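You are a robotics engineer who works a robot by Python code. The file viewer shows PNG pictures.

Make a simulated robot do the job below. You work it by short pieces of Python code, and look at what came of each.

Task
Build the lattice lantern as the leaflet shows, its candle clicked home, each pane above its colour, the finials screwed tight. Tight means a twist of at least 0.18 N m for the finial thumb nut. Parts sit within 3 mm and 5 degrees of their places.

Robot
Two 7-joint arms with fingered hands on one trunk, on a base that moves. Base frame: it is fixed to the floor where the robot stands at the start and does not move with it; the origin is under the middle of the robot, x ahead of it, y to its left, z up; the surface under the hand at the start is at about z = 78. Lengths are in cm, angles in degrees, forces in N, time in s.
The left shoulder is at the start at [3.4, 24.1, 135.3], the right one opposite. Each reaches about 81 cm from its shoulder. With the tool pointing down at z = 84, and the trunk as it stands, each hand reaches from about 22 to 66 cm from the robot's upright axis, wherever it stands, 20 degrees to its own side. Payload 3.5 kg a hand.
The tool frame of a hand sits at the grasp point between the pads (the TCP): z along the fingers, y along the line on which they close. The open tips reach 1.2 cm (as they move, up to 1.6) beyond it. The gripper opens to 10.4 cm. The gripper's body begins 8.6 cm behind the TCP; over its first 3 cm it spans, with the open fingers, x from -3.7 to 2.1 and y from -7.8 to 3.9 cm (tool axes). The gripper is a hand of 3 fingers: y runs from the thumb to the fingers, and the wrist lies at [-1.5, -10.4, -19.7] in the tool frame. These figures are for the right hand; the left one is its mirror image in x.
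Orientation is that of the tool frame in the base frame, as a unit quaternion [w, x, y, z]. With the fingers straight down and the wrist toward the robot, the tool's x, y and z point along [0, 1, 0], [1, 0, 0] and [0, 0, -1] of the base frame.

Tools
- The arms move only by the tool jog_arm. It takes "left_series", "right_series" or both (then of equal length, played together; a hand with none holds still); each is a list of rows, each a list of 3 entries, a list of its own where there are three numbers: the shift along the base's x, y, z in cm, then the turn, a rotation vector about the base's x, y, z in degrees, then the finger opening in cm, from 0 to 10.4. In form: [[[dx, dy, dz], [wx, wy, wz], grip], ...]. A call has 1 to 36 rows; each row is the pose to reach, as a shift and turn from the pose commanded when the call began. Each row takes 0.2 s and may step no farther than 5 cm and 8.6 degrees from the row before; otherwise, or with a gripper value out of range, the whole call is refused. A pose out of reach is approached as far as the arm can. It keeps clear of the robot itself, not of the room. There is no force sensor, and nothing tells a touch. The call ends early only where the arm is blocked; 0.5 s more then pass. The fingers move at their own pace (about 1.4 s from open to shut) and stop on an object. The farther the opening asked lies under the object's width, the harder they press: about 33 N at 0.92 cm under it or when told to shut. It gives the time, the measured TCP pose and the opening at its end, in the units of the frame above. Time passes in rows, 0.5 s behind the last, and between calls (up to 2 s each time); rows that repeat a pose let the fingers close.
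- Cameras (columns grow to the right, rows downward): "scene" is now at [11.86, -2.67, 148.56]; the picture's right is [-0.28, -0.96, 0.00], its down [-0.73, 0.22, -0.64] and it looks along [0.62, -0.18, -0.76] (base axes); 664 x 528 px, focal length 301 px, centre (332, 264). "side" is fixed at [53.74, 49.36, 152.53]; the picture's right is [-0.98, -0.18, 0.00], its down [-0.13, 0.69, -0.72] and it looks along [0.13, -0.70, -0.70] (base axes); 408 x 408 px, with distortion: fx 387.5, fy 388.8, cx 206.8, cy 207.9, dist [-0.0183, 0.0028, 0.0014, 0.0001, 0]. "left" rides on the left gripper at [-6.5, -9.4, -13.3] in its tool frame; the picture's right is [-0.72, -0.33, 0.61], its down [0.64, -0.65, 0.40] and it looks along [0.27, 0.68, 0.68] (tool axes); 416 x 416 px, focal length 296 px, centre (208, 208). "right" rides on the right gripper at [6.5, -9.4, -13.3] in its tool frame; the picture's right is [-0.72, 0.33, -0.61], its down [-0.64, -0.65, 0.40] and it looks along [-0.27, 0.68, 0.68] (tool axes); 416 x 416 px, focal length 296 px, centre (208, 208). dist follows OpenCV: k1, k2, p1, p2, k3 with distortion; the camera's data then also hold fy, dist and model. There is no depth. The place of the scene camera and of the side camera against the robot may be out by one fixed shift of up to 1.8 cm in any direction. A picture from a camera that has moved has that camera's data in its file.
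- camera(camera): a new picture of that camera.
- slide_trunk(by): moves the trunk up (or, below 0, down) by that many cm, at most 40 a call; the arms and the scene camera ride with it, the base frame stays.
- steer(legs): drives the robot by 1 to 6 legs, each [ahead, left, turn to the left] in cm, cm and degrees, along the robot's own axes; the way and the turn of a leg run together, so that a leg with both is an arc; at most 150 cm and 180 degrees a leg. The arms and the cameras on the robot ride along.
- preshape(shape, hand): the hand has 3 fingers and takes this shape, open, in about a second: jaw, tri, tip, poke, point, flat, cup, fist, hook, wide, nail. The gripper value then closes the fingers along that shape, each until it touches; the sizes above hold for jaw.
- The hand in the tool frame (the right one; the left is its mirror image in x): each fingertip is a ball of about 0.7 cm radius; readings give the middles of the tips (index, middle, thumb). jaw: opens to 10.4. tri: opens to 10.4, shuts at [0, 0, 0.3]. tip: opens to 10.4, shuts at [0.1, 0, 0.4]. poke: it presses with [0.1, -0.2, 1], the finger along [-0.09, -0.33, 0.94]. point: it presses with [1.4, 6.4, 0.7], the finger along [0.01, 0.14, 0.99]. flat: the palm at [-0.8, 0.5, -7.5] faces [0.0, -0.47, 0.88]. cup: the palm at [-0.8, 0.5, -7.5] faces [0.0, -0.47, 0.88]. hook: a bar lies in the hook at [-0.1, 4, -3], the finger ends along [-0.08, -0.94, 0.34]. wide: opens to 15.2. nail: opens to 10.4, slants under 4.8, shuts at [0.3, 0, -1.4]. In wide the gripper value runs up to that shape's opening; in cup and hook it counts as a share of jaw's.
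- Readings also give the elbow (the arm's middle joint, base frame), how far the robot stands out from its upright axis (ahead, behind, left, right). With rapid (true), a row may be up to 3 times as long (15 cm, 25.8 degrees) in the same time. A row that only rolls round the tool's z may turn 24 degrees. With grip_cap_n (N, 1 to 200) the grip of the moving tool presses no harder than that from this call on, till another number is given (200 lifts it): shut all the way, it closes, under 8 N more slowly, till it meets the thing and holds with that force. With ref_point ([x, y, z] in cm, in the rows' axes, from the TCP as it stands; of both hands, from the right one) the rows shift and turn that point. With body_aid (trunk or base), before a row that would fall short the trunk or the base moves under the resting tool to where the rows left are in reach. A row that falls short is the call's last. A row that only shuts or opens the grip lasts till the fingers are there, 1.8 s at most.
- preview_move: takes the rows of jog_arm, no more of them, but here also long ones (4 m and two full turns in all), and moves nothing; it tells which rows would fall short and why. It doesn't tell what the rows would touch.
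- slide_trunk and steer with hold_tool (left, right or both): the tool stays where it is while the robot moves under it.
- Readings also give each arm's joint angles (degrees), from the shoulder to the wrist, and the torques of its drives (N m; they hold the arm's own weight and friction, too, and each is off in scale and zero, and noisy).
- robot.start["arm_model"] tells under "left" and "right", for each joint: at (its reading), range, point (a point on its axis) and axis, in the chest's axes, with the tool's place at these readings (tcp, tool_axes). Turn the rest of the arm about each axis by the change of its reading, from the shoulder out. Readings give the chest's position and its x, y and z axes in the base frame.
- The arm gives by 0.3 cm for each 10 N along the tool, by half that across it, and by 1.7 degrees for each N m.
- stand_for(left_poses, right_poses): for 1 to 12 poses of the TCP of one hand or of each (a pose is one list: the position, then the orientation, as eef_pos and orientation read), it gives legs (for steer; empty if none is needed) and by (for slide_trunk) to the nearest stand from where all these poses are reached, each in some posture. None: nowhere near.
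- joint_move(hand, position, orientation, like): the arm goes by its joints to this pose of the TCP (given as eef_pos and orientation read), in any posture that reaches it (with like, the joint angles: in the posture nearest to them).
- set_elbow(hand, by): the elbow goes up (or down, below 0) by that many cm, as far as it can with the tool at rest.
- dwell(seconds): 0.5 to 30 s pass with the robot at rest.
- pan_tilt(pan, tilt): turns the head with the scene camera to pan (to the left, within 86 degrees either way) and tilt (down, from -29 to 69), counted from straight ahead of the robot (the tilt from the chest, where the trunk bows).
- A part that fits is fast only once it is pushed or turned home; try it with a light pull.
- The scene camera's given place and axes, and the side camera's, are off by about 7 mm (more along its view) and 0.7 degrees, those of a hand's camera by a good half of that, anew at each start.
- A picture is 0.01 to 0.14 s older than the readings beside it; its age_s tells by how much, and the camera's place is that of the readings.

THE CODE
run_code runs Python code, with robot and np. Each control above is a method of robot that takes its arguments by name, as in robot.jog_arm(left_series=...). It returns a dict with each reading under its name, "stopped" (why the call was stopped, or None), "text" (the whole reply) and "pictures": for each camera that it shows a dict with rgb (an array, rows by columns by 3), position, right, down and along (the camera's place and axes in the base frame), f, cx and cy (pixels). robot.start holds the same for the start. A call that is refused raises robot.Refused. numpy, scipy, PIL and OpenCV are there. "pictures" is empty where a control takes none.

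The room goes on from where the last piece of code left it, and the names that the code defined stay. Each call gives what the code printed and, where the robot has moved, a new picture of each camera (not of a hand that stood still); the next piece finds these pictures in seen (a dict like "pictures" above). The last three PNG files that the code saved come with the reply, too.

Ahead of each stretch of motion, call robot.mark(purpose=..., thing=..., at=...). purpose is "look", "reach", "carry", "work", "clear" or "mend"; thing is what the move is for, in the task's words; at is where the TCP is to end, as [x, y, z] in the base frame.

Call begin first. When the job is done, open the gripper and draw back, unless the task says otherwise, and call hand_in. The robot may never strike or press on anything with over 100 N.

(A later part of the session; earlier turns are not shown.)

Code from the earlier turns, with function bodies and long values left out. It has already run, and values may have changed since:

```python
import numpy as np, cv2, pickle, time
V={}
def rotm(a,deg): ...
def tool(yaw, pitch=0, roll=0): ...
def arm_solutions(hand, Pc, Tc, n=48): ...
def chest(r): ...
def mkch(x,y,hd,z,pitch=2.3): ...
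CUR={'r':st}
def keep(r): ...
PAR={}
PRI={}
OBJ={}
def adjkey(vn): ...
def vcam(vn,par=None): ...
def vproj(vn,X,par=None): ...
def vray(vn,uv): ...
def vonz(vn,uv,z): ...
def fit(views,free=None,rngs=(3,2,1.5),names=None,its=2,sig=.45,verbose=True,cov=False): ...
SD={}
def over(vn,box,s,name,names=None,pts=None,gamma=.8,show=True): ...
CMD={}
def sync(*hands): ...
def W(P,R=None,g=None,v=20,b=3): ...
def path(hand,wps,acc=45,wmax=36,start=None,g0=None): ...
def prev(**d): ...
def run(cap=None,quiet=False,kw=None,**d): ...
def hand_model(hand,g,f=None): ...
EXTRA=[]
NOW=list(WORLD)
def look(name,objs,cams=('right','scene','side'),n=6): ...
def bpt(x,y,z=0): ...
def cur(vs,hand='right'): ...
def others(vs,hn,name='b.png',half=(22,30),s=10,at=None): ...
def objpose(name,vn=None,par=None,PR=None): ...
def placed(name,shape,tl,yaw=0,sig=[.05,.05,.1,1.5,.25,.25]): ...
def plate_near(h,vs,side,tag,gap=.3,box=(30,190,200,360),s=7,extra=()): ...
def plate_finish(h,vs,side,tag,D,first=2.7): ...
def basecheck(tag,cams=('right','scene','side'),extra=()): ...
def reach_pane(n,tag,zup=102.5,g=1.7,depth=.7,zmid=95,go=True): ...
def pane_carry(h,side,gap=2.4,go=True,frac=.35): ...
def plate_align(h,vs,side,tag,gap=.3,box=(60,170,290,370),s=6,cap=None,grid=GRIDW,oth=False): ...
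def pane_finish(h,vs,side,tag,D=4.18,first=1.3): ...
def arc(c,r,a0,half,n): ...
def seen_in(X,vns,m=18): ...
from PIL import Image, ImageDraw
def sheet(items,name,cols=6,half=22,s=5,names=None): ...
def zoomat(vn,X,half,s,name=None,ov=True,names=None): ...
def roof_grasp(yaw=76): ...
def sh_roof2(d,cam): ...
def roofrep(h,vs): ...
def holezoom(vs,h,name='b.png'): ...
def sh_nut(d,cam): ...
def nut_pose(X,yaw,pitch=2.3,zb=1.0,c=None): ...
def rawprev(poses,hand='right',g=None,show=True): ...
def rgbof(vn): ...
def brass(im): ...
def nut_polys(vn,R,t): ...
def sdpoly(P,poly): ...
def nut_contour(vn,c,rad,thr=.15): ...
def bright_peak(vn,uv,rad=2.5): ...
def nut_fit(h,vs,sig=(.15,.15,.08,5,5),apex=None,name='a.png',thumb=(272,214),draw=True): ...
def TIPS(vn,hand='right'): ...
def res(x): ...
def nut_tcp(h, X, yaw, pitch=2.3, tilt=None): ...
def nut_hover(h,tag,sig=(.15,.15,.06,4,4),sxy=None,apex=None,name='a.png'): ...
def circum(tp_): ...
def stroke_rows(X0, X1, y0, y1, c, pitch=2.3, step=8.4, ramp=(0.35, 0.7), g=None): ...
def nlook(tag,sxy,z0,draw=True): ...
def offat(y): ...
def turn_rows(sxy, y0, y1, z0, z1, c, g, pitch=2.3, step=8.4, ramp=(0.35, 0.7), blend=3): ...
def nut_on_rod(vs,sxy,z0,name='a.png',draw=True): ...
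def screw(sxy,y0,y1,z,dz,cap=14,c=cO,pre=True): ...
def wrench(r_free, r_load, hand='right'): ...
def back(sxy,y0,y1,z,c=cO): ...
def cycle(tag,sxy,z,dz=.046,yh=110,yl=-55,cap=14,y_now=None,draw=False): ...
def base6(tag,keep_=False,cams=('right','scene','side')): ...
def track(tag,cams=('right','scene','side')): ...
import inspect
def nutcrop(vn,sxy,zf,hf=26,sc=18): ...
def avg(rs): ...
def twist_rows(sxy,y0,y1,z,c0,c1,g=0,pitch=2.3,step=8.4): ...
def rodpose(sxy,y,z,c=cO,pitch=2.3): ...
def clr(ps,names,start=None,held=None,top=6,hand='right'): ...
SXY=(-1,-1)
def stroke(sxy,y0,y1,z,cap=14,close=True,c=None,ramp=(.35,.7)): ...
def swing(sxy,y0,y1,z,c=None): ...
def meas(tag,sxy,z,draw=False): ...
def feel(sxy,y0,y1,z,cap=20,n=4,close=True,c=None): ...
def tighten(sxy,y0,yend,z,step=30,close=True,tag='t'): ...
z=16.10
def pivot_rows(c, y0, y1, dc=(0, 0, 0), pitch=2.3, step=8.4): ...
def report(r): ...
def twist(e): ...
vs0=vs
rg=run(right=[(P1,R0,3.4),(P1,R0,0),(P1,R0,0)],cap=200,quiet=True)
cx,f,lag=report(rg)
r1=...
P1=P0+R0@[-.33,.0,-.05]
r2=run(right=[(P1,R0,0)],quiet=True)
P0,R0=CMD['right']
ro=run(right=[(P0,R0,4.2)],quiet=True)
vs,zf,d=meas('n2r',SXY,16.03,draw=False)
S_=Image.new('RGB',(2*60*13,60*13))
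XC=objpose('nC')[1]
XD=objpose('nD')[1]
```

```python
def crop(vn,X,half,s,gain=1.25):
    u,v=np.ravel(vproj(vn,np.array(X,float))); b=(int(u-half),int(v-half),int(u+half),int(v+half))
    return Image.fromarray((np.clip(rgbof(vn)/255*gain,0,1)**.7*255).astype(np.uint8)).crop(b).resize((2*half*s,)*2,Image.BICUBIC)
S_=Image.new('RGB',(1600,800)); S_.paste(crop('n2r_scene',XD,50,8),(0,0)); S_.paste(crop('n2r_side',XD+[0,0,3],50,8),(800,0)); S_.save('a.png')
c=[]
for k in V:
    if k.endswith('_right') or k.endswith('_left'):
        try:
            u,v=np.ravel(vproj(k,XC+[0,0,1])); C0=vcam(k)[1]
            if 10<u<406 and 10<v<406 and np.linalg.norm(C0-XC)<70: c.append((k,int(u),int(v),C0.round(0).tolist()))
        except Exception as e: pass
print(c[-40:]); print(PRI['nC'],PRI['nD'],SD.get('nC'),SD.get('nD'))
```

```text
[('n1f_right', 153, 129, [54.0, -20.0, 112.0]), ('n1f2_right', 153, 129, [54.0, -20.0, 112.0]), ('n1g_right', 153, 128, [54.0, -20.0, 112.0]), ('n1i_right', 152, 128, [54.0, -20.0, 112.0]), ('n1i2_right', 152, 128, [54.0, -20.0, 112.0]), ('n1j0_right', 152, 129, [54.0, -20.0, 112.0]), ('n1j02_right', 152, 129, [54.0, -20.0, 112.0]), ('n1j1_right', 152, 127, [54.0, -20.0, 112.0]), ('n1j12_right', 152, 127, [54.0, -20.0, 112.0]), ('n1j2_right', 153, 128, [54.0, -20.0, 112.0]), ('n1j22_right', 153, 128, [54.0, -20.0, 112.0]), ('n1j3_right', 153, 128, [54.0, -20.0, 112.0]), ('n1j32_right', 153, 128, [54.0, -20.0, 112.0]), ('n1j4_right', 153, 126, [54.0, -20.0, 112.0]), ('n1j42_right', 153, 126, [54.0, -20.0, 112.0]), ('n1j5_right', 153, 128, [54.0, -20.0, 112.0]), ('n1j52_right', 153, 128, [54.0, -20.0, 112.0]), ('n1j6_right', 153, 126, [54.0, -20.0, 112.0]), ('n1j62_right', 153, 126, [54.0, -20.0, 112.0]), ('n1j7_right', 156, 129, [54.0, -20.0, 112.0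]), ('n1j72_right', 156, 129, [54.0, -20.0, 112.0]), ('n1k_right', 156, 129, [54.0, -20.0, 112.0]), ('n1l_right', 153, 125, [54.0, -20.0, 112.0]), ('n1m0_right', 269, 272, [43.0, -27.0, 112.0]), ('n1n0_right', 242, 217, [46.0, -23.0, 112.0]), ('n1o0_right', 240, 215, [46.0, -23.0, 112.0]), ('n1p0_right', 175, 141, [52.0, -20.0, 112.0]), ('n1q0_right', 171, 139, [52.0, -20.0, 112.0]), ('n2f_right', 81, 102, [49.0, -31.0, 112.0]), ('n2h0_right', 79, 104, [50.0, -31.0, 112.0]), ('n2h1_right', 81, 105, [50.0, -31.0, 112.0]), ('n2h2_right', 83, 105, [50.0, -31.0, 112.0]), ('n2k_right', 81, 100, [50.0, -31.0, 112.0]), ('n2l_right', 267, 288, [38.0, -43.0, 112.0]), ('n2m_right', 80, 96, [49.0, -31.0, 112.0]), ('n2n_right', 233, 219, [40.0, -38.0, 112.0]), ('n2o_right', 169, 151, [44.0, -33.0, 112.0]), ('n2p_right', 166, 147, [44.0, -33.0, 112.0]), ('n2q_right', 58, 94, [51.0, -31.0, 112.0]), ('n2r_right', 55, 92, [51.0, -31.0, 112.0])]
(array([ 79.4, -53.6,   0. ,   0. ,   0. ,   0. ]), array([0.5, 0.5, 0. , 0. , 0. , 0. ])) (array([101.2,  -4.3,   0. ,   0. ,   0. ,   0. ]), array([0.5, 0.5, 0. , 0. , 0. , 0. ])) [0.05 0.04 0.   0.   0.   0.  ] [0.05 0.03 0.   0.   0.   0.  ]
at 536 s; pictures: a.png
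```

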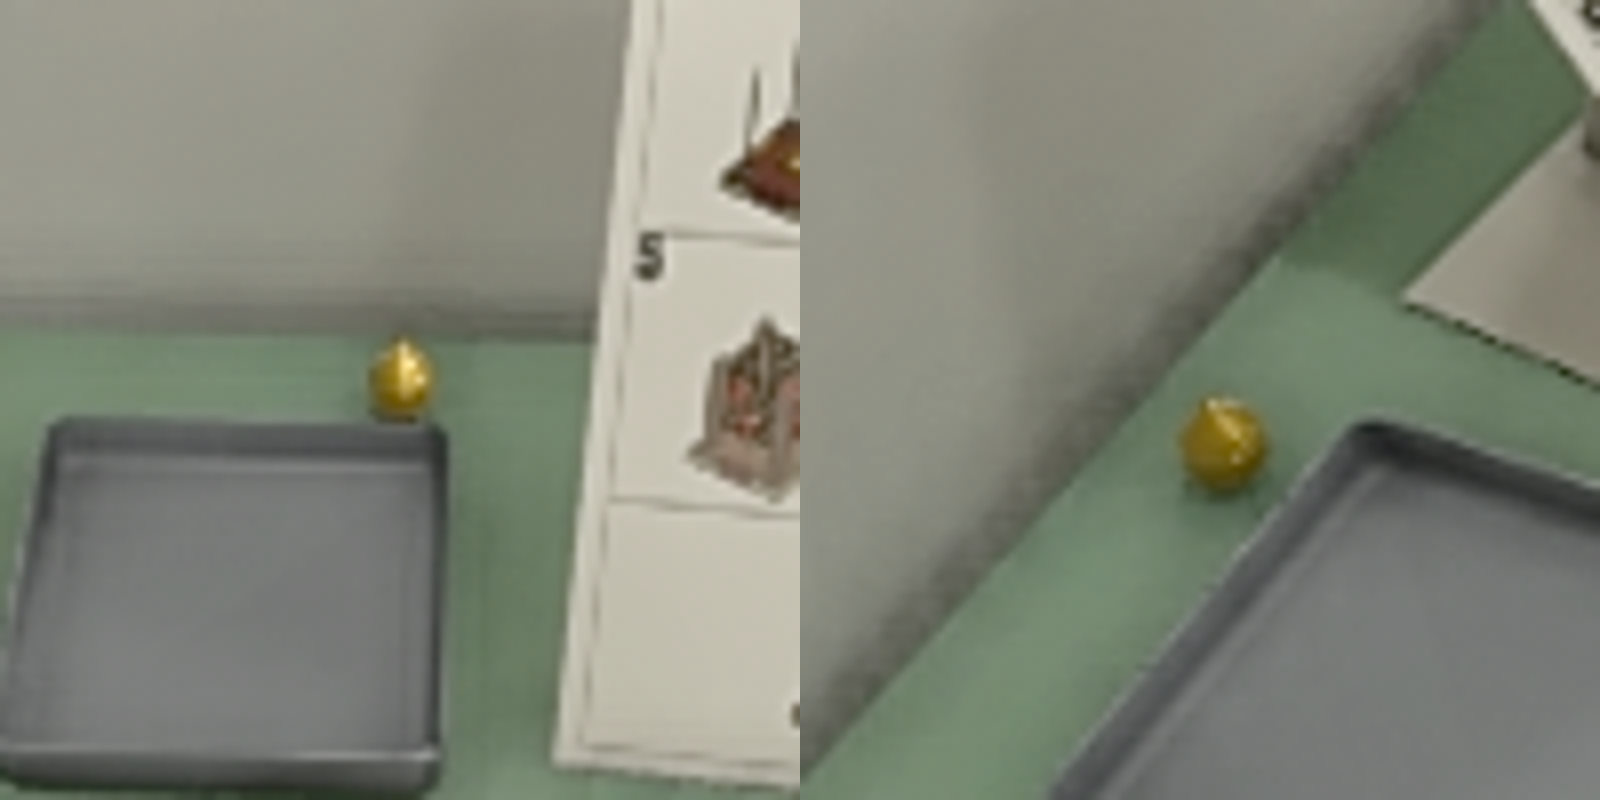

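```python
seenpos={}
for k in V:
    try: C0=vcam(k)[1]
    except Exception: continue
    if V[k]['cam'] in('scene','left'):
        key=(V[k]['cam'],)+tuple(np.round(np.array(C0)/2)*2)+tuple(np.round(np.ravel(vcam(k)[0]),1)[[2,5,8]])
        if key not in seenpos: seenpos[key]=k
for k,v in seenpos.items(): print(v,np.round(k[1:],1))
lf=look('wl',NOW,('left',))
ims=[v for k,v in seenpos.items()][:6]
Image.fromarray((np.clip(rgbof(lf[0])/255*1.2,0,1)**.7*255).astype(np.uint8)).resize((1040,1040),Image.BICUBIC).save('a.png')
```

```text
s0_scene [ 12.   -2.  148.    0.6  -0.2  -0.8]
s0_left [ 32.   -4.  124.    0.7   0.3  -0.7]
s1_left [ 42.   10.  116.    0.6   0.4  -0.7]
s1_scene [ 24.    8.  140.    0.6  -0.1  -0.8]
fine left [45.85 58.32 99.8 ] -cmd [-0.15  0.32 -0.2 ] [-0.12  0.02  0.29]
at 536 s; pictures: a.png
```

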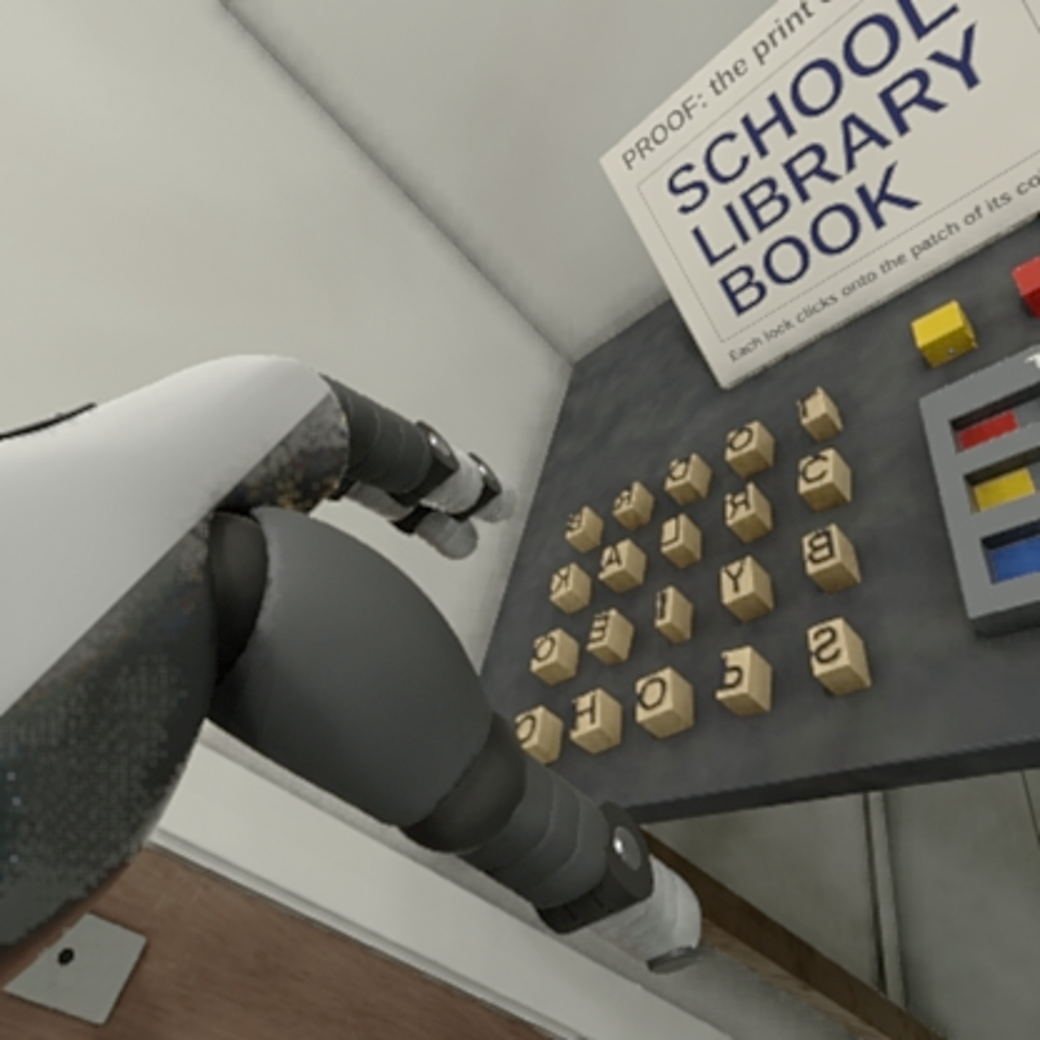

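```python
def ridge(vn,p0,p1,half=5,n=40):
    from scipy.ndimage import map_coordinates,gaussian_filter
    g=gaussian_filter(rgbof(vn).astype(float).mean(2),.8); p0,p1=np.array(p0,float),np.array(p1,float); d=(p1-p0)/np.linalg.norm(p1-p0); nn=np.array([-d[1],d[0]]); s=np.arange(-half,half+.01,.1); o=[]
    for seg in range(4):
        ts=np.linspace(seg/4,(seg+1)/4,n); prof=np.mean([map_coordinates(g,[(p0+(p1-p0)*t)[1]+nn[1]*s-.5,(p0+(p1-p0)*t)[0]+nn[0]*s-.5],order=1) for t in ts],0)
        prof=prof-np.polyval(np.polyfit(s,prof,1),s); o.append(p0+(p1-p0)*ts.mean()+nn*s[prof.argmin()])
    return np.array(o)
nW=np.array([.984,-.18]); nW/=np.linalg.norm(nW)
lines=[]
for vn,a_,b_ in (('wl_left',(230/2.5,8/2.5),(565/2.5,352/2.5)),('n2r_scene',(2,68),(88,185))):
    pts=ridge(vn,a_,b_); 
    for p in pts:
        C0,dv=vray(vn,p); dv=np.ravel(dv); lines.append((np.array(C0)[:2],dv[:2]/np.linalg.norm(dv[:2]))); print(vn,p.round(1),np.round(C0,1),'az %.2f'%np.degrees(np.arctan2(dv[1],dv[0])))
A=np.zeros((2,2)); b=np.zeros(2)
for C0,dv in lines: M_=np.eye(2)-np.outer(dv,dv); A+=M_; b+=M_@C0
Xc=np.linalg.solve(A,b); print('room corner',Xc,'n.p',Xc@nW)
print('table corner',vonz('wl_left',(572/2.5,362/2.5),77.97),vonz('n2r_scene',(91.5,188.3),77.97))
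for p in ((300,191.8),(330,192.6),(355,193.2)): X=vonz('n2r_scene',p,77.97); print(X,X[:2]@nW)
S_=Image.new('RGB',(1600,800)); S_.paste(crop('wl_left',np.r_[Xc,78],40,10),(0,0)); S_.paste(crop('n2r_scene',np.r_[Xc,78],40,10),(800,0)); S_.save('a.png')
```

```text
wl_left [108.5  20.7] [ 34.4  48.1 109.5] az 20.18
wl_left [141.9  55.1] [ 34.4  48.1 109.5] az 20.14
wl_left [175.2  89.7] [ 34.4  48.1 109.5] az 20.11
wl_left [208.5 124.3] [ 34.4  48.1 109.5] az 20.10
n2r_scene [13.1 82.4] [ 24.5   8.5 140.5] az 36.09
n2r_scene [ 34.8 111.5] [ 24.5   8.5 140.5] az 36.09
n2r_scene [ 56.5 140.6] [ 24.5   8.5 140.5] az 36.11
n2r_scene [ 78.3 169.6] [ 24.5   8.5 140.5] az 36.09
room corner [123.81  80.91] n.p 107.23170362663815
table corner [122.18  80.1   77.97] [120.95  79.06  77.97]
[108.46   8.23  77.97] 105.20437084726201
[106.54  -1.7   77.97] 105.10766067736729
[104.99  -9.92  77.97] 105.0635394931588
at 536 s; pictures: a.png
```

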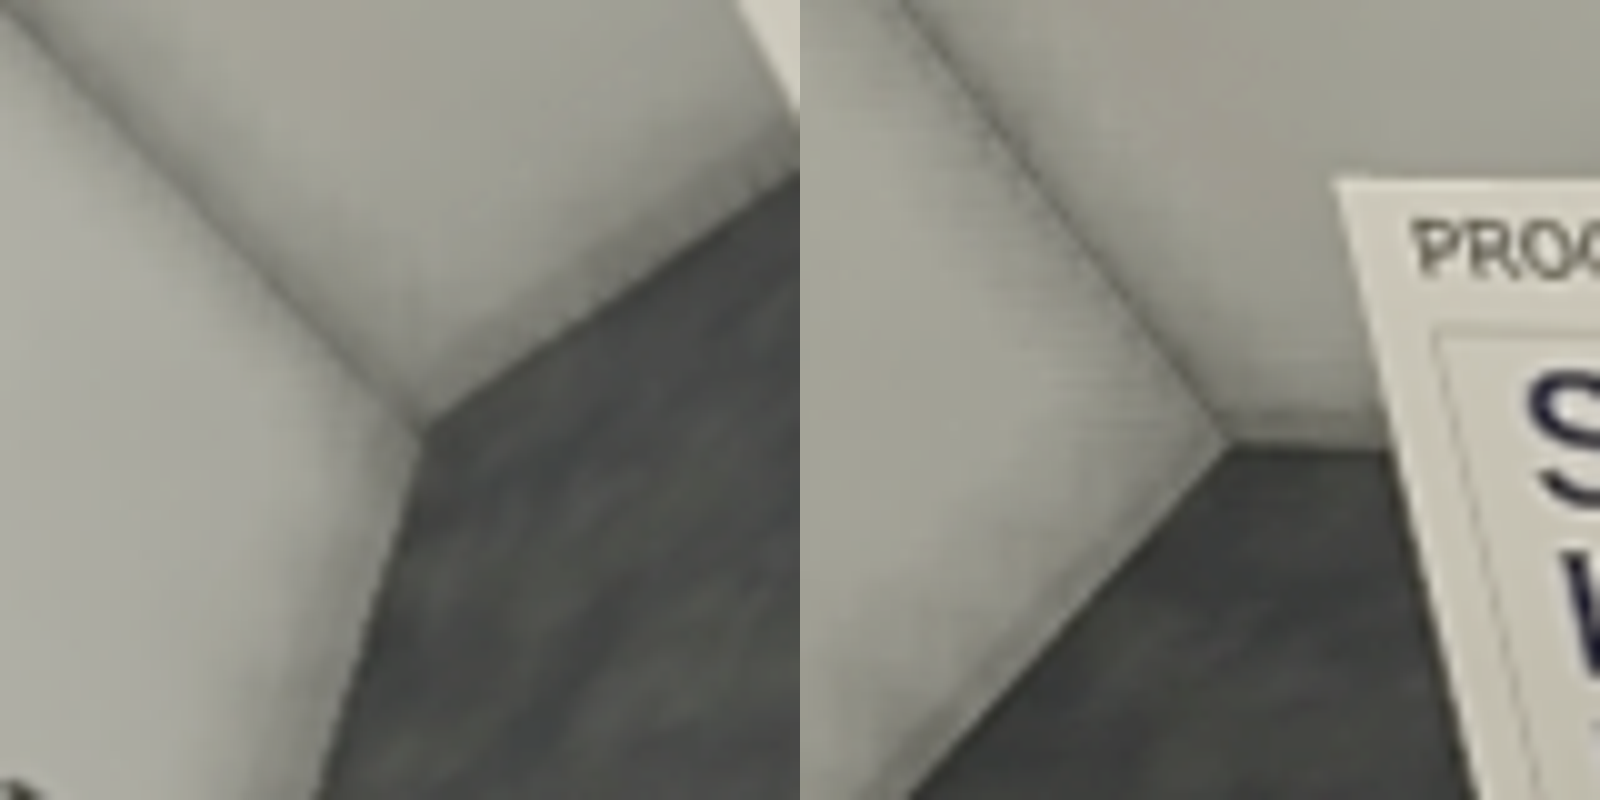

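```python
for i,e in enumerate(EXTRA):
    if e[0]=='wall': EXTRA[i]=(e[0],e[1],e[2],('b',[116.4,0,150],[10,200,150]))
RNG=np.array(robot.start['arm_model']['right']['range'])
def sols(P,T,ch,n=72):
    c,C=ch; Q=arm_solutions('right',C.T@(np.array(P)-c),C.T@T,n=n)
    if len(Q)==0: return Q,np.zeros(0)
    Q=Q[(Q[:,5]<0)&(Q[:,1]<120)&(Q[:,1]>-90)]
    m=np.minimum(Q-RNG[:,0],RNG[:,1]-Q).min(1); m=np.minimum(m,Q[:,3]-22); return Q,m
def bm(P,T,ch):
    Q,m=sols(P,T,ch); return m.max() if len(m) else -99
YS=np.arange(-120,181,15)
def window(sxy,ch): return np.array([bm(*rodpose(sxy,y,16.2),ch) for y in YS])
ch0=chest(CUR['r']); print(YS); print('FR now',window((-1,-1),ch0).round(0)); print('FL now',window((-1,1),ch0).round(0))
res=[]
for npp in (17,20):
  for t_ in (-25,-18,-11,-4,3):
    for hd in (8,16,24,32):
      for cz in (127,120):
        xy=nW*npp+np.array([-nW[1],nW[0]])*t_; ch=mkch(xy[0],xy[1],hd,cz,4.5)
        mc=[bm(*nut_pose(XC,y),ch) for y in (10,30,50)]
        if max(mc)>12:
            w=window((1,-1),ch); ok=YS[w>8]; res.append((max(mc),npp,t_,hd,cz,xy.round(1),np.round(mc),(ok.min(),ok.max(),len(ok)) if len(ok) else None))
for r_ in res: print(r_[1:])
```

```text
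[-120 -105  -90  -75  -60  -45  -30  -15    0   15   30   45   60   75   90  105  120  135  150  165  180]
FR now [19. 26. 28. 24. 21. 20. 22. 26. 32. 38. 38. 36. 34. 32. 29. 21. 16. 13. 19. 23. 27.]
FL now [ 8. 12. 16. 20. 16. 13. 13. 14. 18. 23. 30. 37. 43. 44. 37. 32. 25. 20. 18. 22. 20.]
(17, -25, 8, 120, array([ 12.2, -27.7]), array([ 31.,  17., -99.]), (np.int64(-105), np.int64(180), 20))
(17, -25, 16, 127, array([ 12.2, -27.7]), array([ 28.,  13., -99.]), (np.int64(-75), np.int64(180), 18))
(17, -25, 16, 120, array([ 12.2, -27.7]), array([44., 34., 13.]), (np.int64(-90), np.int64(180), 19))
(17, -25, 24, 127, array([ 12.2, -27.7]), array([40., 29.,  3.]), (np.int64(-75), np.int64(180), 16))
(17, -25, 24, 120, array([ 12.2, -27.7]), array([54., 45., 29.]), (np.int64(-75), np.int64(180), 14))
(17, -25, 32, 127, array([ 12.2, -27.7]), array([48., 38., 20.]), (np.int64(-75), np.int64(180), 12))
(17, -25, 32, 120, array([ 12.2, -27.7]), array([61., 52., 39.]), (np.int64(-75), np.int64(180), 12))
(17, -18, 8, 120, array([ 13.5, -20.8]), array([ 30.,  13., -99.]), (np.int64(-105), np.int64(180), 20))
(17, -18, 16, 127, array([ 13.5, -20.8]), array([ 26.,   6., -99.]), (np.int64(-90), np.int64(180), 19))
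(17, -18, 16, 120, array([ 13.5, -20.8]), array([43., 30.,  2.]), (np.int64(-90), np.int64(180), 18))
(17, -18, 24, 127, array([ 13.5, -20.8]), array([ 37.,  23., -99.]), (np.int64(-75), np.int64(180), 15))
(17, -18, 24, 120, array([ 13.5, -20.8]), array([51., 40., 22.]), (np.int64(-90), np.int64(180), 14))
(17, -18, 32, 127, array([ 13.5, -20.8]), array([44., 32.,  7.]), (np.int64(-120), np.int64(180), 14))
(17, -18, 32, 120, array([ 13.5, -20.8]), array([57., 47., 31.]), (np.int64(-75), np.int64(180), 12))
(17, -11, 8, 120, array([ 14.7, -13.9]), array([ 25., -99., -99.]), (np.int64(-105), np.int64(180), 20))
(17, -11, 16, 127, array([ 14.7, -13.9]), array([ 18., -99., -99.]), (np.int64(-90), np.int64(180), 19))
(17, -11, 16, 120, array([ 14.7, -13.9]), array([ 37.,  21., -99.]), (np.int64(-90), np.int64(180), 19))
(17, -11, 24, 127, array([ 14.7, -13.9]), array([ 29.,   8., -99.]), (np.int64(-120), np.int64(180), 18))
(17, -11, 24, 120, array([ 14.7, -13.9]), array([45., 31.,  1.]), (np.int64(-120), np.int64(180), 17))
(17, -11, 32, 127, array([ 14.7, -13.9]), array([ 36.,  18., -99.]), (np.int64(-120), np.int64(180), 16))
(17, -11, 32, 120, array([ 14.7, -13.9]), array([50., 37., 14.]), (np.int64(-120), np.int64(180), 16))
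(17, -4, 16, 120, array([16., -7.]), array([ 26., -99., -99.]), (np.int64(-120), np.int64(180), 21))
(17, -4, 24, 127, array([16., -7.]), array([ 13., -99., -99.]), (np.int64(-120), np.int64(180), 21))
(17, -4, 24, 120, array([16., -7.]), array([ 34.,  12., -99.]), (np.int64(-120), np.int64(180), 19))
(17, -4, 32, 127, array([16., -7.]), array([ 20., -99., -99.]), (np.int64(-120), np.int64(180), 20))
(17, -4, 32, 120, array([16., -7.]), array([ 38.,  19., -99.]), (np.int64(-120), np.int64(180), 17))
(17, 3, 24, 120, array([17.3, -0.1]), array([ 13., -99., -99.]), (np.int64(-120), np.int64(180), 21))
(17, 3, 32, 120, array([17.3, -0.1]), array([ 17., -99., -99.]), (np.int64(-120), np.int64(180), 21))
(20, -25, 8, 127, array([ 15.2, -28.2]), array([ 28.,  14., -99.]), (np.int64(-75), np.int64(180), 18))
(20, -25, 8, 120, array([ 15.2, -28.2]), array([44., 34., 15.]), (np.int64(-90), np.int64(180), 19))
(20, -25, 16, 127, array([ 15.2, -28.2]), array([41., 31., 10.]), (np.int64(-75), np.int64(180), 17))
(20, -25, 16, 120, array([ 15.2, -28.2]), array([55., 47., 32.]), (np.int64(-75), np.int64(180), 15))
(20, -25, 24, 127, array([ 15.2, -28.2]), array([50., 42., 26.]), (np.int64(-60), np.int64(180), 12))
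(20, -25, 24, 120, array([ 15.2, -28.2]), array([59., 55., 43.]), (np.int64(-60), np.int64(180), 11))
(20, -25, 32, 127, array([ 15.2, -28.2]), array([57., 49., 36.]), (np.int64(-120), np.int64(180), 10))
(20, -25, 32, 120, array([ 15.2, -28.2]), array([53., 60., 50.]), (np.int64(60), np.int64(180), 9))
(20, -18, 8, 127, array([ 16.4, -21.3]), array([ 28.,  10., -99.]), (np.int64(-90), np.int64(180), 19))
(20, -18, 8, 120, array([ 16.4, -21.3]), array([44., 32.,  7.]), (np.int64(-90), np.int64(180), 19))
(20, -18, 16, 127, array([ 16.4, -21.3]), array([40., 27., -7.]), (np.int64(-75), np.int64(180), 15))
(20, -18, 16, 120, array([ 16.4, -21.3]), array([54., 44., 27.]), (np.int64(-75), np.int64(180), 13))
(20, -18, 24, 127, array([ 16.4, -21.3]), array([48., 37., 18.]), (np.int64(-75), np.int64(180), 12))
(20, -18, 24, 120, array([ 16.4, -21.3]), array([61., 52., 37.]), (np.int64(-75), np.int64(180), 11))
(20, -18, 32, 127, array([ 16.4, -21.3]), array([54., 43., 27.]), (np.int64(-120), np.int64(180), 11))
(20, -18, 32, 120, array([ 16.4, -21.3]), array([56., 57., 43.]), (np.int64(45), np.int64(180), 10))
(20, -11, 8, 127, array([ 17.7, -14.4]), array([ 22., -99., -99.]), (np.int64(-90), np.int64(180), 19))
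(20, -11, 8, 120, array([ 17.7, -14.4]), array([ 39.,  24., -99.]), (np.int64(-105), np.int64(180), 19))
(20, -11, 16, 127, array([ 17.7, -14.4]), array([ 34.,  17., -99.]), (np.int64(-90), np.int64(180), 15))
(20, -11, 16, 120, array([ 17.7, -14.4]), array([49., 36., 14.]), (np.int64(-90), np.int64(180), 14))
(20, -11, 24, 127, array([ 17.7, -14.4]), array([ 42.,  27., -99.]), (np.int64(-90), np.int64(180), 14))
(20, -11, 24, 120, array([ 17.7, -14.4]), array([55., 44., 26.]), (np.int64(-105), np.int64(180), 13))
(20, -11, 32, 127, array([ 17.7, -14.4]), array([46., 33.,  8.]), (np.int64(-120), np.int64(180), 14))
(20, -11, 32, 120, array([ 17.7, -14.4]), array([56., 48., 31.]), (np.int64(-120), np.int64(180), 13))
(20, -4, 8, 120, array([19. , -7.5]), array([ 30.,   5., -99.]), (np.int64(-105), np.int64(180), 20))
(20, -4, 16, 127, array([19. , -7.5]), array([ 22., -99., -99.]), (np.int64(-120), np.int64(180), 20))
(20, -4, 16, 120, array([19. , -7.5]), array([ 39.,  22., -99.]), (np.int64(-120), np.int64(180), 17))
(20, -4, 24, 127, array([19. , -7.5]), array([ 30.,   4., -99.]), (np.int64(-120), np.int64(180), 17))
(20, -4, 24, 120, array([19. , -7.5]), array([ 45.,  30., -99.]), (np.int64(-120), np.int64(180), 16))
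(20, -4, 32, 127, array([19. , -7.5]), array([ 34.,  12., -99.]), (np.int64(-120), np.int64(180), 16))
(20, -4, 32, 120, array([19. , -7.5]), array([48., 33.,  6.]), (np.int64(-120), np.int64(180), 14))
(20, 3, 16, 120, array([20.2, -0.6]), array([ 23., -99., -99.]), (np.int64(-120), np.int64(180), 21))
(20, 3, 24, 120, array([20.2, -0.6]), array([ 29.,  -5., -99.]), (np.int64(-120), np.int64(180), 20))
(20, 3, 32, 120, array([20.2, -0.6]), array([ 32.,   3., -99.]), (np.int64(-120), np.int64(180), 17))
at 536 s; pictures: none, as the robot has not moved
```

```python
tW=np.array([-nW[1],nW[0]])
for npp in (20,24,27):
  for t_ in (4,10):
    for hd in (16,24,32,40):
        xy=nW*npp+tW*t_
        print(npp,t_,hd,xy.round(1),[ (cz,np.round([bm(*nut_pose(XD,y,pitch=4),mkch(xy[0],xy[1],hd,cz,4.5)) for y in (-45,-30)]).tolist()) for cz in (127,120,113,106)])
im=Image.fromarray((np.clip(rgbof('n2g_right')/255*1.2,0,1)**.7*255).astype(np.uint8)).resize((1248,1248),Image.BICUBIC); dr=ImageDraw.Draw(im)
for zz,rr,col in ((78,15,(255,0,0)),(78,20,(255,128,0)),(100,15,(0,255,0)),(20,24,(255,255,0)),(50,15,(0,255,255))):
    pts=np.array([[11+rr*np.cos(a_),8.26+rr*np.sin(a_),zz] for a_ in np.linspace(0,2*np.pi,60)]); dr.line([tuple(q*3) for q in vproj('n2g_right',pts)],fill=col)
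im.save('a.png')
```

```text
20 4 16 [20.4  0.3] [(127, [-99, -99]), (120, [-99, -99]), (113, [-99, -99]), (106, [-99, -99])]
20 4 24 [20.4  0.3] [(127, [-99, -99]), (120, [-99, -99]), (113, [-99, -99]), (106, [-99, -99])]
20 4 32 [20.4  0.3] [(127, [-99, -99]), (120, [-99, -99]), (113, [-99, -99]), (106, [-99.0, -5.0])]
20 4 40 [20.4  0.3] [(127, [-99, -99]), (120, [-99, -99]), (113, [-99.0, 17.0]), (106, [8.0, 27.0])]
20 10 16 [21.5  6.2] [(127, [-99, -99]), (120, [-99, -99]), (113, [-99, -99]), (106, [-99, -99])]
20 10 24 [21.5  6.2] [(127, [-99, -99]), (120, [-99, -99]), (113, [-99, -99]), (106, [-99, -99])]
20 10 32 [21.5  6.2] [(127, [-99, -99]), (120, [-99, -99]), (113, [-99.0, 14.0]), (106, [5.0, 25.0])]
20 10 40 [21.5  6.2] [(127, [-99, -99]), (120, [-99.0, 19.0]), (113, [20.0, 33.0]), (106, [29.0, 40.0])]
24 4 16 [24.3 -0.4] [(127, [-99, -99]), (120, [-99, -99]), (113, [-99, -99]), (106, [-99, -99])]
24 4 24 [24.3 -0.4] [(127, [-99, -99]), (120, [-99, -99]), (113, [-99, -99]), (106, [-99.0, -1.0])]
24 4 32 [24.3 -0.4] [(127, [-99, -99]), (120, [-99, -99]), (113, [-99.0, 20.0]), (106, [11.0, 29.0])]
24 4 40 [24.3 -0.4] [(127, [-99, -99]), (120, [4.0, 25.0]), (113, [25.0, 38.0]), (106, [33.0, 39.0])]
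24 10 16 [25.4  5.5] [(127, [-99, -99]), (120, [-99, -99]), (113, [-99, -99]), (106, [-99, -99])]
24 10 24 [25.4  5.5] [(127, [-99, -99]), (120, [-99, -99]), (113, [-99.0, 18.0]), (106, [9.0, 27.0])]
24 10 32 [25.4  5.5] [(127, [-99, -99]), (120, [3.0, 23.0]), (113, [24.0, 37.0]), (106, [32.0, 41.0])]
24 10 40 [25.4  5.5] [(127, [-3.0, 20.0]), (120, [28.0, 38.0]), (113, [39.0, 45.0]), (106, [33.0, 39.0])]
27 4 16 [27.3 -0.9] [(127, [-99, -99]), (120, [-99, -99]), (113, [-99, -99]), (106, [-99, -99])]
27 4 24 [27.3 -0.9] [(127, [-99, -99]), (120, [-99, -99]), (113, [-99.0, 14.0]), (106, [-2.0, 24.0])]
27 4 32 [27.3 -0.9] [(127, [-99, -99]), (120, [-99.0, 21.0]), (113, [20.0, 35.0]), (106, [29.0, 38.0])]
27 4 40 [27.3 -0.9] [(127, [-99.0, 19.0]), (120, [25.0, 38.0]), (113, [35.0, 40.0]), (106, [31.0, 36.0])]
27 10 16 [28.4  5. ] [(127, [-99, -99]), (120, [-99, -99]), (113, [-99.0, 12.0]), (106, [-3.0, 23.0])]
27 10 24 [28.4  5. ] [(127, [-99, -99]), (120, [-99.0, 20.0]), (113, [20.0, 34.0]), (106, [29.0, 41.0])]
27 10 32 [28.4  5. ] [(127, [-99.0, 18.0]), (120, [25.0, 37.0]), (113, [37.0, 42.0]), (106, [32.0, 39.0])]
27 10 40 [28.4  5. ] [(127, [23.0, 34.0]), (120, [40.0, 47.0]), (113, [36.0, 42.0]), (106, [30.0, 36.0])]
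at 536 s; pictures: a.png
```

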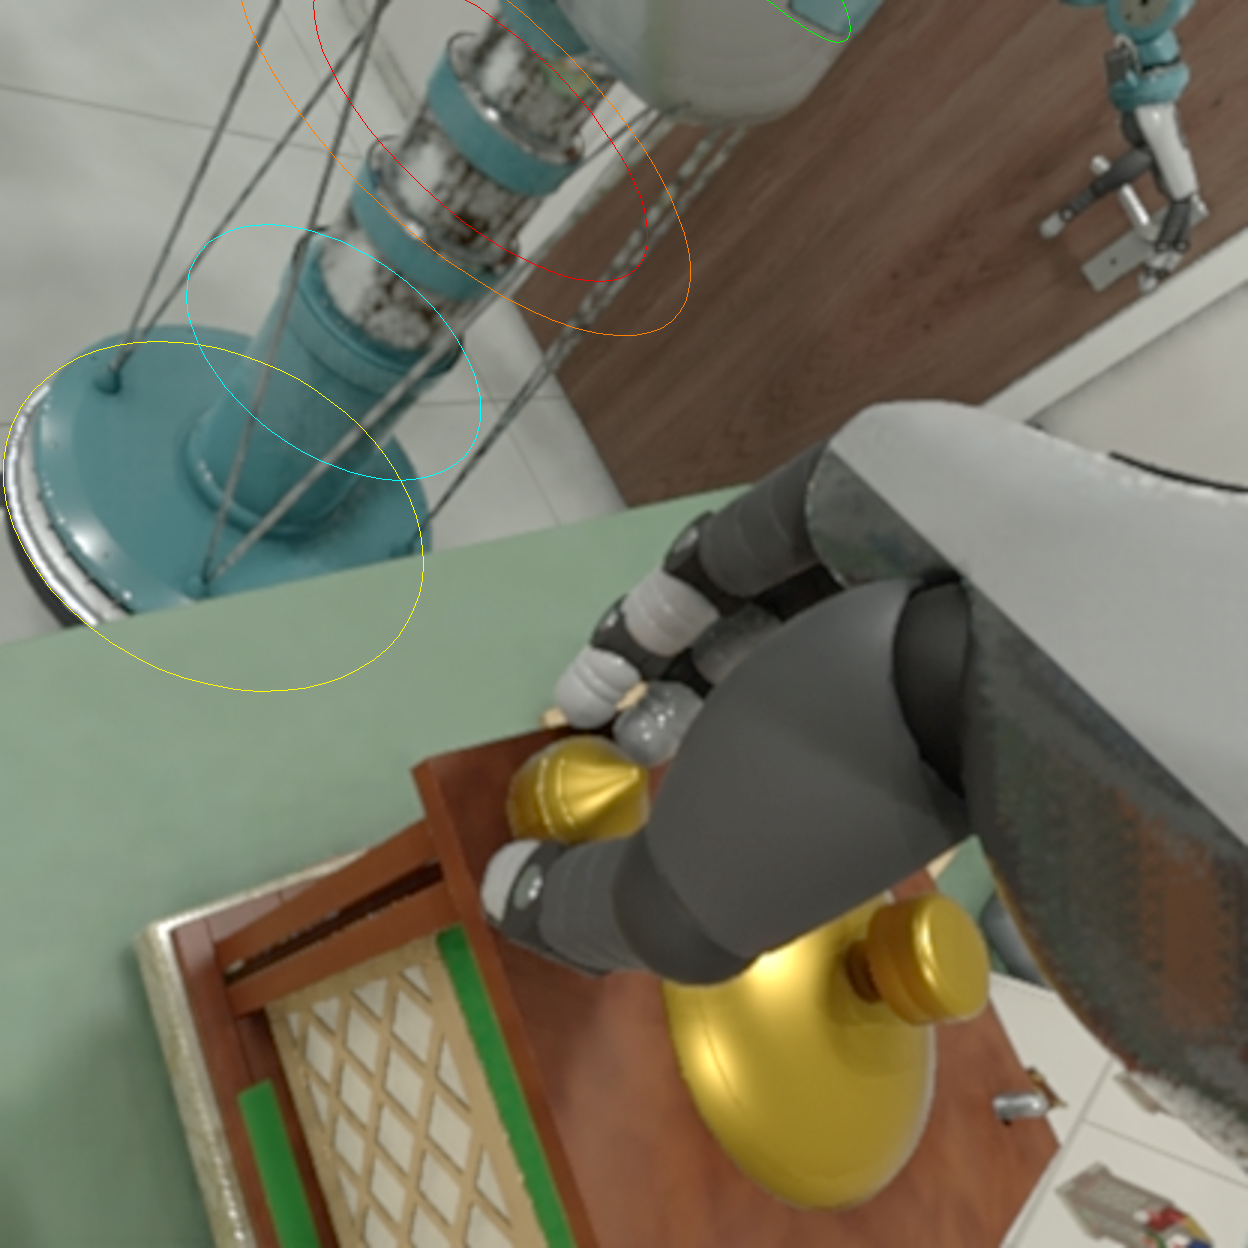

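```python
def leg_to(x,y,hd):
    x0,y0,h0=CUR['r']['robot x, y, heading']; th=np.radians(hd-h0); d=rotm([0,0,1],-h0)[:2,:2]@np.array([x-x0,y-y0])
    S=np.eye(2) if abs(th)<1e-6 else np.array([[np.sin(th),-(1-np.cos(th))],[1-np.cos(th),np.sin(th)]])/th
    v=np.linalg.solve(S,d); return [round(float(v[0]),1),round(float(v[1]),1),round(float(hd-h0),1)]
def ride(P,R,leg,n=12,start=None):
    x0,y0,h0=CUR['r']['robot x, y, heading'] if start is None else start; o=[]; ax=[]
    for f in np.linspace(0,1,n+1):
        th=np.radians(leg[2])*f; S=np.eye(2)*f if abs(th)<1e-6 else np.array([[np.sin(th),-(1-np.cos(th))],[1-np.cos(th),np.sin(th)]])/th*f
        a_=np.r_[np.array([x0,y0])+rotm([0,0,1],h0)[:2,:2]@S@np.array(leg[:2]),0]; Rz_=rotm([0,0,1],leg[2]*f)
        o.append((a_+Rz_@(P-[x0,y0,0]),Rz_@R)); ax.append(a_[:2])
    return o,np.array(ax)
SD_=nW*21.5+tW*12; legD=leg_to(SD_[0],SD_[1],40); print(SD_,legD)
print([ (cz,np.round([bm(*nut_pose(XD,y,pitch=4),mkch(SD_[0],SD_[1],40,cz,4.5)) for y in (-50,-40,-30)]).tolist()) for cz in (116,113,110)])
P0,R0=CMD['right']; Pl=np.array([64.,-32.,107.]); Rl=tool(-61,2.3)
ps=path('right',[W(P0+[0,0,5],R0,4.2,v=10,b=2),W([55,-39.8,106.5],Rl,3.6,v=20,b=3),W(Pl,Rl,3.6,v=20)]); print(len(ps)); clr(ps[1:],NOW,start=ps[0]); t=prev(right=ps)
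sw,ax=ride(Pl,Rl,legD); print(sw[-1][0],ax@nW); clr([(P,R,3.6) for P,R in sw],NOW,start=(Pl,Rl,3.6))
Pe,Re=sw[-1]; clr([(Pe-[0,0,7],Re,3.6),(Pe-[0,0,14],Re,3.6)],NOW,start=(Pe,Re,3.6))
swl,_=ride(*CMD['left'],legD); print('left',[p[0].round(0).tolist() for p in swl[::4]],[round(float(p[0][:2]@nW)) for p in swl[::4]],[round(float(p[0][:2]@tW)) for p in swl[::4]])
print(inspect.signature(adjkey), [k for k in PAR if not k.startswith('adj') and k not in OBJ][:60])
print(PRI[adjkey(vs[0])],PRI[adjkey(vs[1])],PRI[adjkey(vs[2])],adjkey(vs[1]),adjkey(vs[2]))
```

```text
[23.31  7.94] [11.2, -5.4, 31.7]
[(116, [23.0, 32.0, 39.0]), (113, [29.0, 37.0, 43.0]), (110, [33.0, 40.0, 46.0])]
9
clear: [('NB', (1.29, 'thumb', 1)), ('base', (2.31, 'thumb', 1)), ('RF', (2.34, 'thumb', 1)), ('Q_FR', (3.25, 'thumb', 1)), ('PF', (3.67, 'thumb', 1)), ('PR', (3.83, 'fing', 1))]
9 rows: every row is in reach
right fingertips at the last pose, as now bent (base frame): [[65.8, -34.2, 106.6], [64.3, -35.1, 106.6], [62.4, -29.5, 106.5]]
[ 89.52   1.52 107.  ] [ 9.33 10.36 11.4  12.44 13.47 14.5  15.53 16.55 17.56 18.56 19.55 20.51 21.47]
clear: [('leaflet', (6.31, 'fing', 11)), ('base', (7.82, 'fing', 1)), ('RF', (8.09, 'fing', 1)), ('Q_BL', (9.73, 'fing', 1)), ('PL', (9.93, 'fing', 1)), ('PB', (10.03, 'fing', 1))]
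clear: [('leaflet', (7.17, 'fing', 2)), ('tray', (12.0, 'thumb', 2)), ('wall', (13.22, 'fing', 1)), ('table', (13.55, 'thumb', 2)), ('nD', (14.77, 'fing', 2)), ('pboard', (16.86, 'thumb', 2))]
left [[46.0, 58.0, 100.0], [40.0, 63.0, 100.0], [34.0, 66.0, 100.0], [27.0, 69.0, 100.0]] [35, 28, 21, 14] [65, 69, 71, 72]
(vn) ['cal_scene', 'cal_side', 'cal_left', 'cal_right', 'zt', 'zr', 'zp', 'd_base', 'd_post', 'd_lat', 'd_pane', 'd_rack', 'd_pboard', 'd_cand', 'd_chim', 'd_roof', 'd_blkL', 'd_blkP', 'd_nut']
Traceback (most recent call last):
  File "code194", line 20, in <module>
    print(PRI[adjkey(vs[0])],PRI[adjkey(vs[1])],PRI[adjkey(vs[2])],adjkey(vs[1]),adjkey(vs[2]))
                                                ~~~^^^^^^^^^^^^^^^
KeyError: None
at 536 s; pictures: scene, side
```

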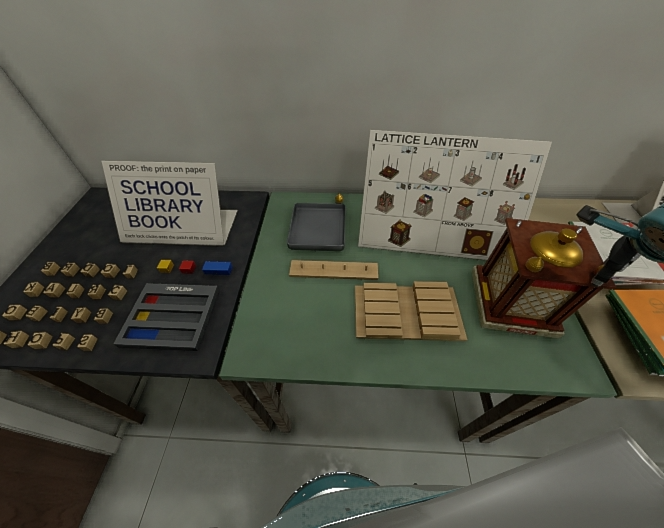

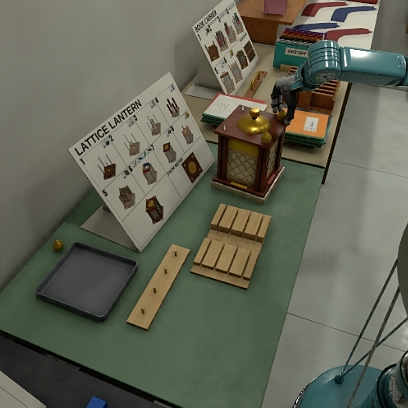

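```python
robot.mark(purpose='reach',thing='finial',at=[101.3,-4.0,79.3])
r=run(right=ps)
el=np.array(r['right_elbow']); sw,_=ride(el,np.eye(3),legD); print('elbow',[p[0].round(0).tolist() for p in sw[::3]])
vs=look('n3a',NOW); fit(vs,free=lambda k:k.startswith('adj'),rngs=(3,2,1.5,1.2)); print('true-cmd',cur(vs)[0]-CMD['right'][0])
print(PRI[adjkey(vs[0])],PRI[adjkey(vs[1])],adjkey(vs[1]))
others(vs,'RF',half=(45,45),s=8,at=bpt(0,0,14))
```

```text
t=538.6 stopped=None 
 right P=[ 63.93 -32.19 106.9 ] yaw=-61.04 zaxis=[0.023, -0.04, -0.999] w=3.53 tips=[[0.58, 2.47, 0.34], [-1.08, 2.49, 0.42], [0.06, -2.59, 0.21]]
  q=[-38.5, 122.5, 25.9, 108.0, 67.5, -76.7, 116.1] tau=[9.3, 6.66, 5.51, -1.39, -0.77, -0.1, -0.14] elbow=[36.45, -37.53, 137.89]
 robot=[11.0, 8.26, 8.3] chest=[13.89, 8.68, 127.26]
  err right [-0.07 -0.19 -0.1 ] [-0.26 -0.18 -0.04]
elbow [[36.0, -38.0, 138.0], [46.0, -34.0, 138.0], [54.0, -30.0, 138.0], [62.0, -24.0, 138.0], [69.0, -18.0, 138.0]]
fine right [ 63.9  -32.14 106.81] -cmd [-0.1  -0.14 -0.19] [-0.29 -0.02  0.06]
{'n3a_right': (258, 0.27), 'n3a_scene': (705, 0.2), 'n3a_side': (718, 0.19)}
true-cmd [-0.05 -0.13 -0.16]
(array([ 0.02, -0.02,  0.04,  0.  ,  0.  ,  0.  ]), array([0.06, 0.06, 0.06, 0.09, 0.09, 0.09])) (array([0., 0., 0., 0., 0., 0.]), array([0.07, 0.07, 0.07, 0.09, 0.09, 0.09])) adj_scene_538.60
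at 539 s; pictures: scene, right, side, b.png
```

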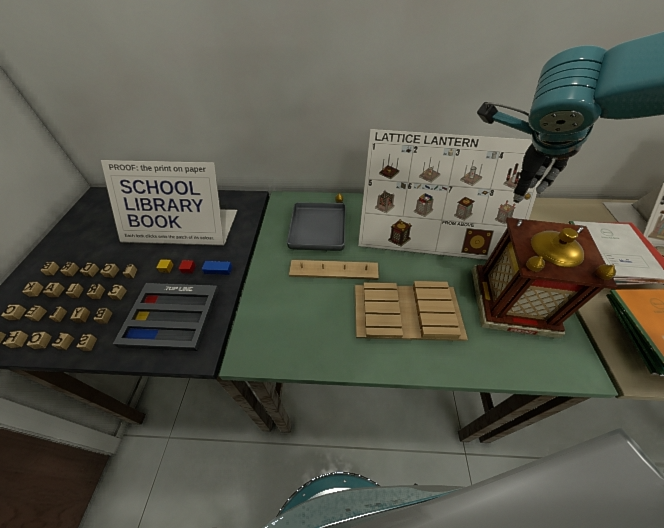

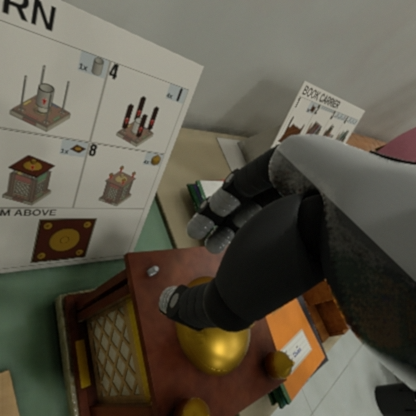

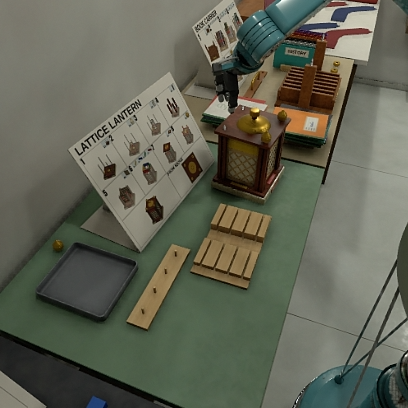

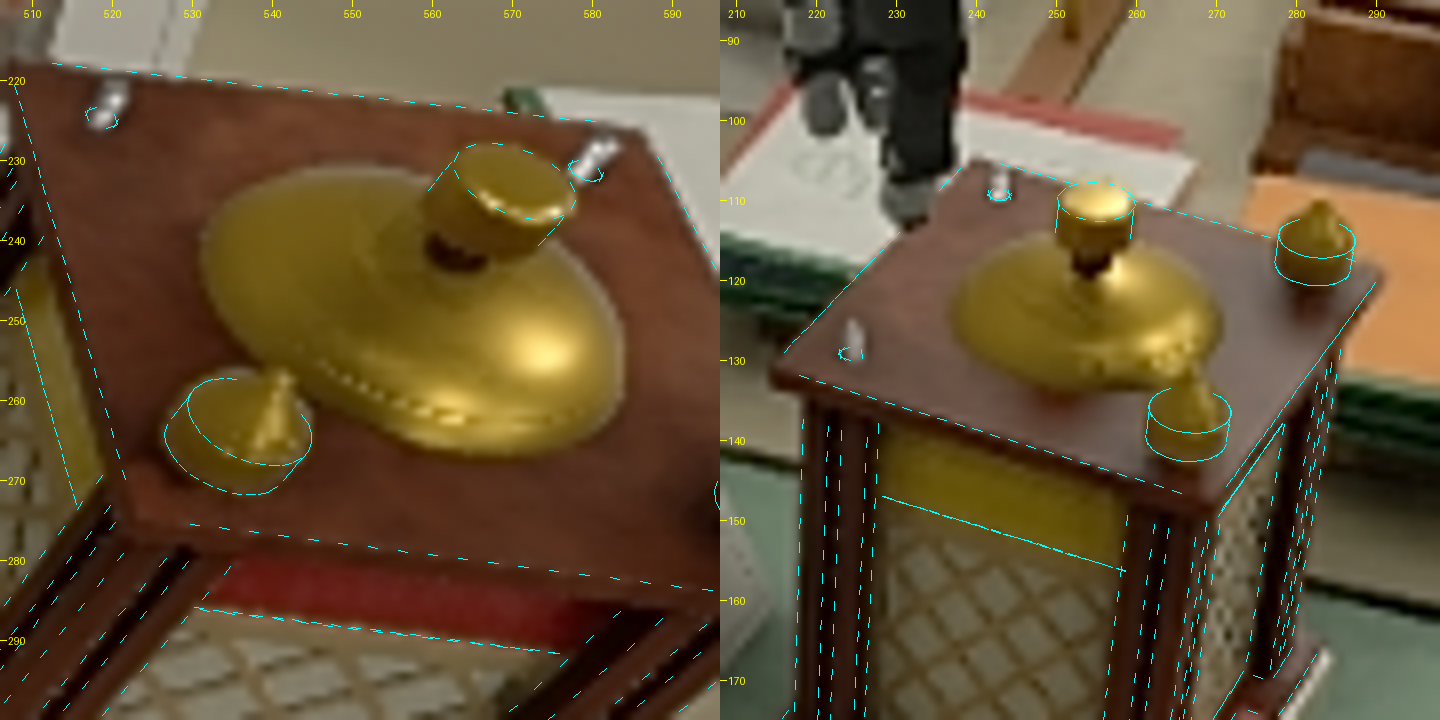

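```python
r=keep(robot.steer(legs=[legD])); sync('left','right'); print(r['stopped'],r['time'],r['robot x, y, heading'],r['right_eef_pos'],r['left_eef_pos'],r['right_elbow'],r['chest position'],r['stands out'])
vs=look('n3b',NOW)
_=over(vs[0],(0,0,416,416),3,'a.png'); _=over(vs[1],(330,130,664,440),4,'b.png')
```

```text
None 540.6 [22.76, 8.18, 39.8] [89.63, 1.43, 107.09] [26.41, 68.58, 99.84] [68.8, -17.81, 137.94] [25.4, 9.72, 127.29] [50.3, 24.0, 51.7, 56.5]
fine right [ 89.6    1.4  106.98] -cmd [-0.03 -0.03 -0.11] [ 0.06 -0.09  0.11]
at 541 s; pictures: scene, right, left, side, a.png, b.png
```

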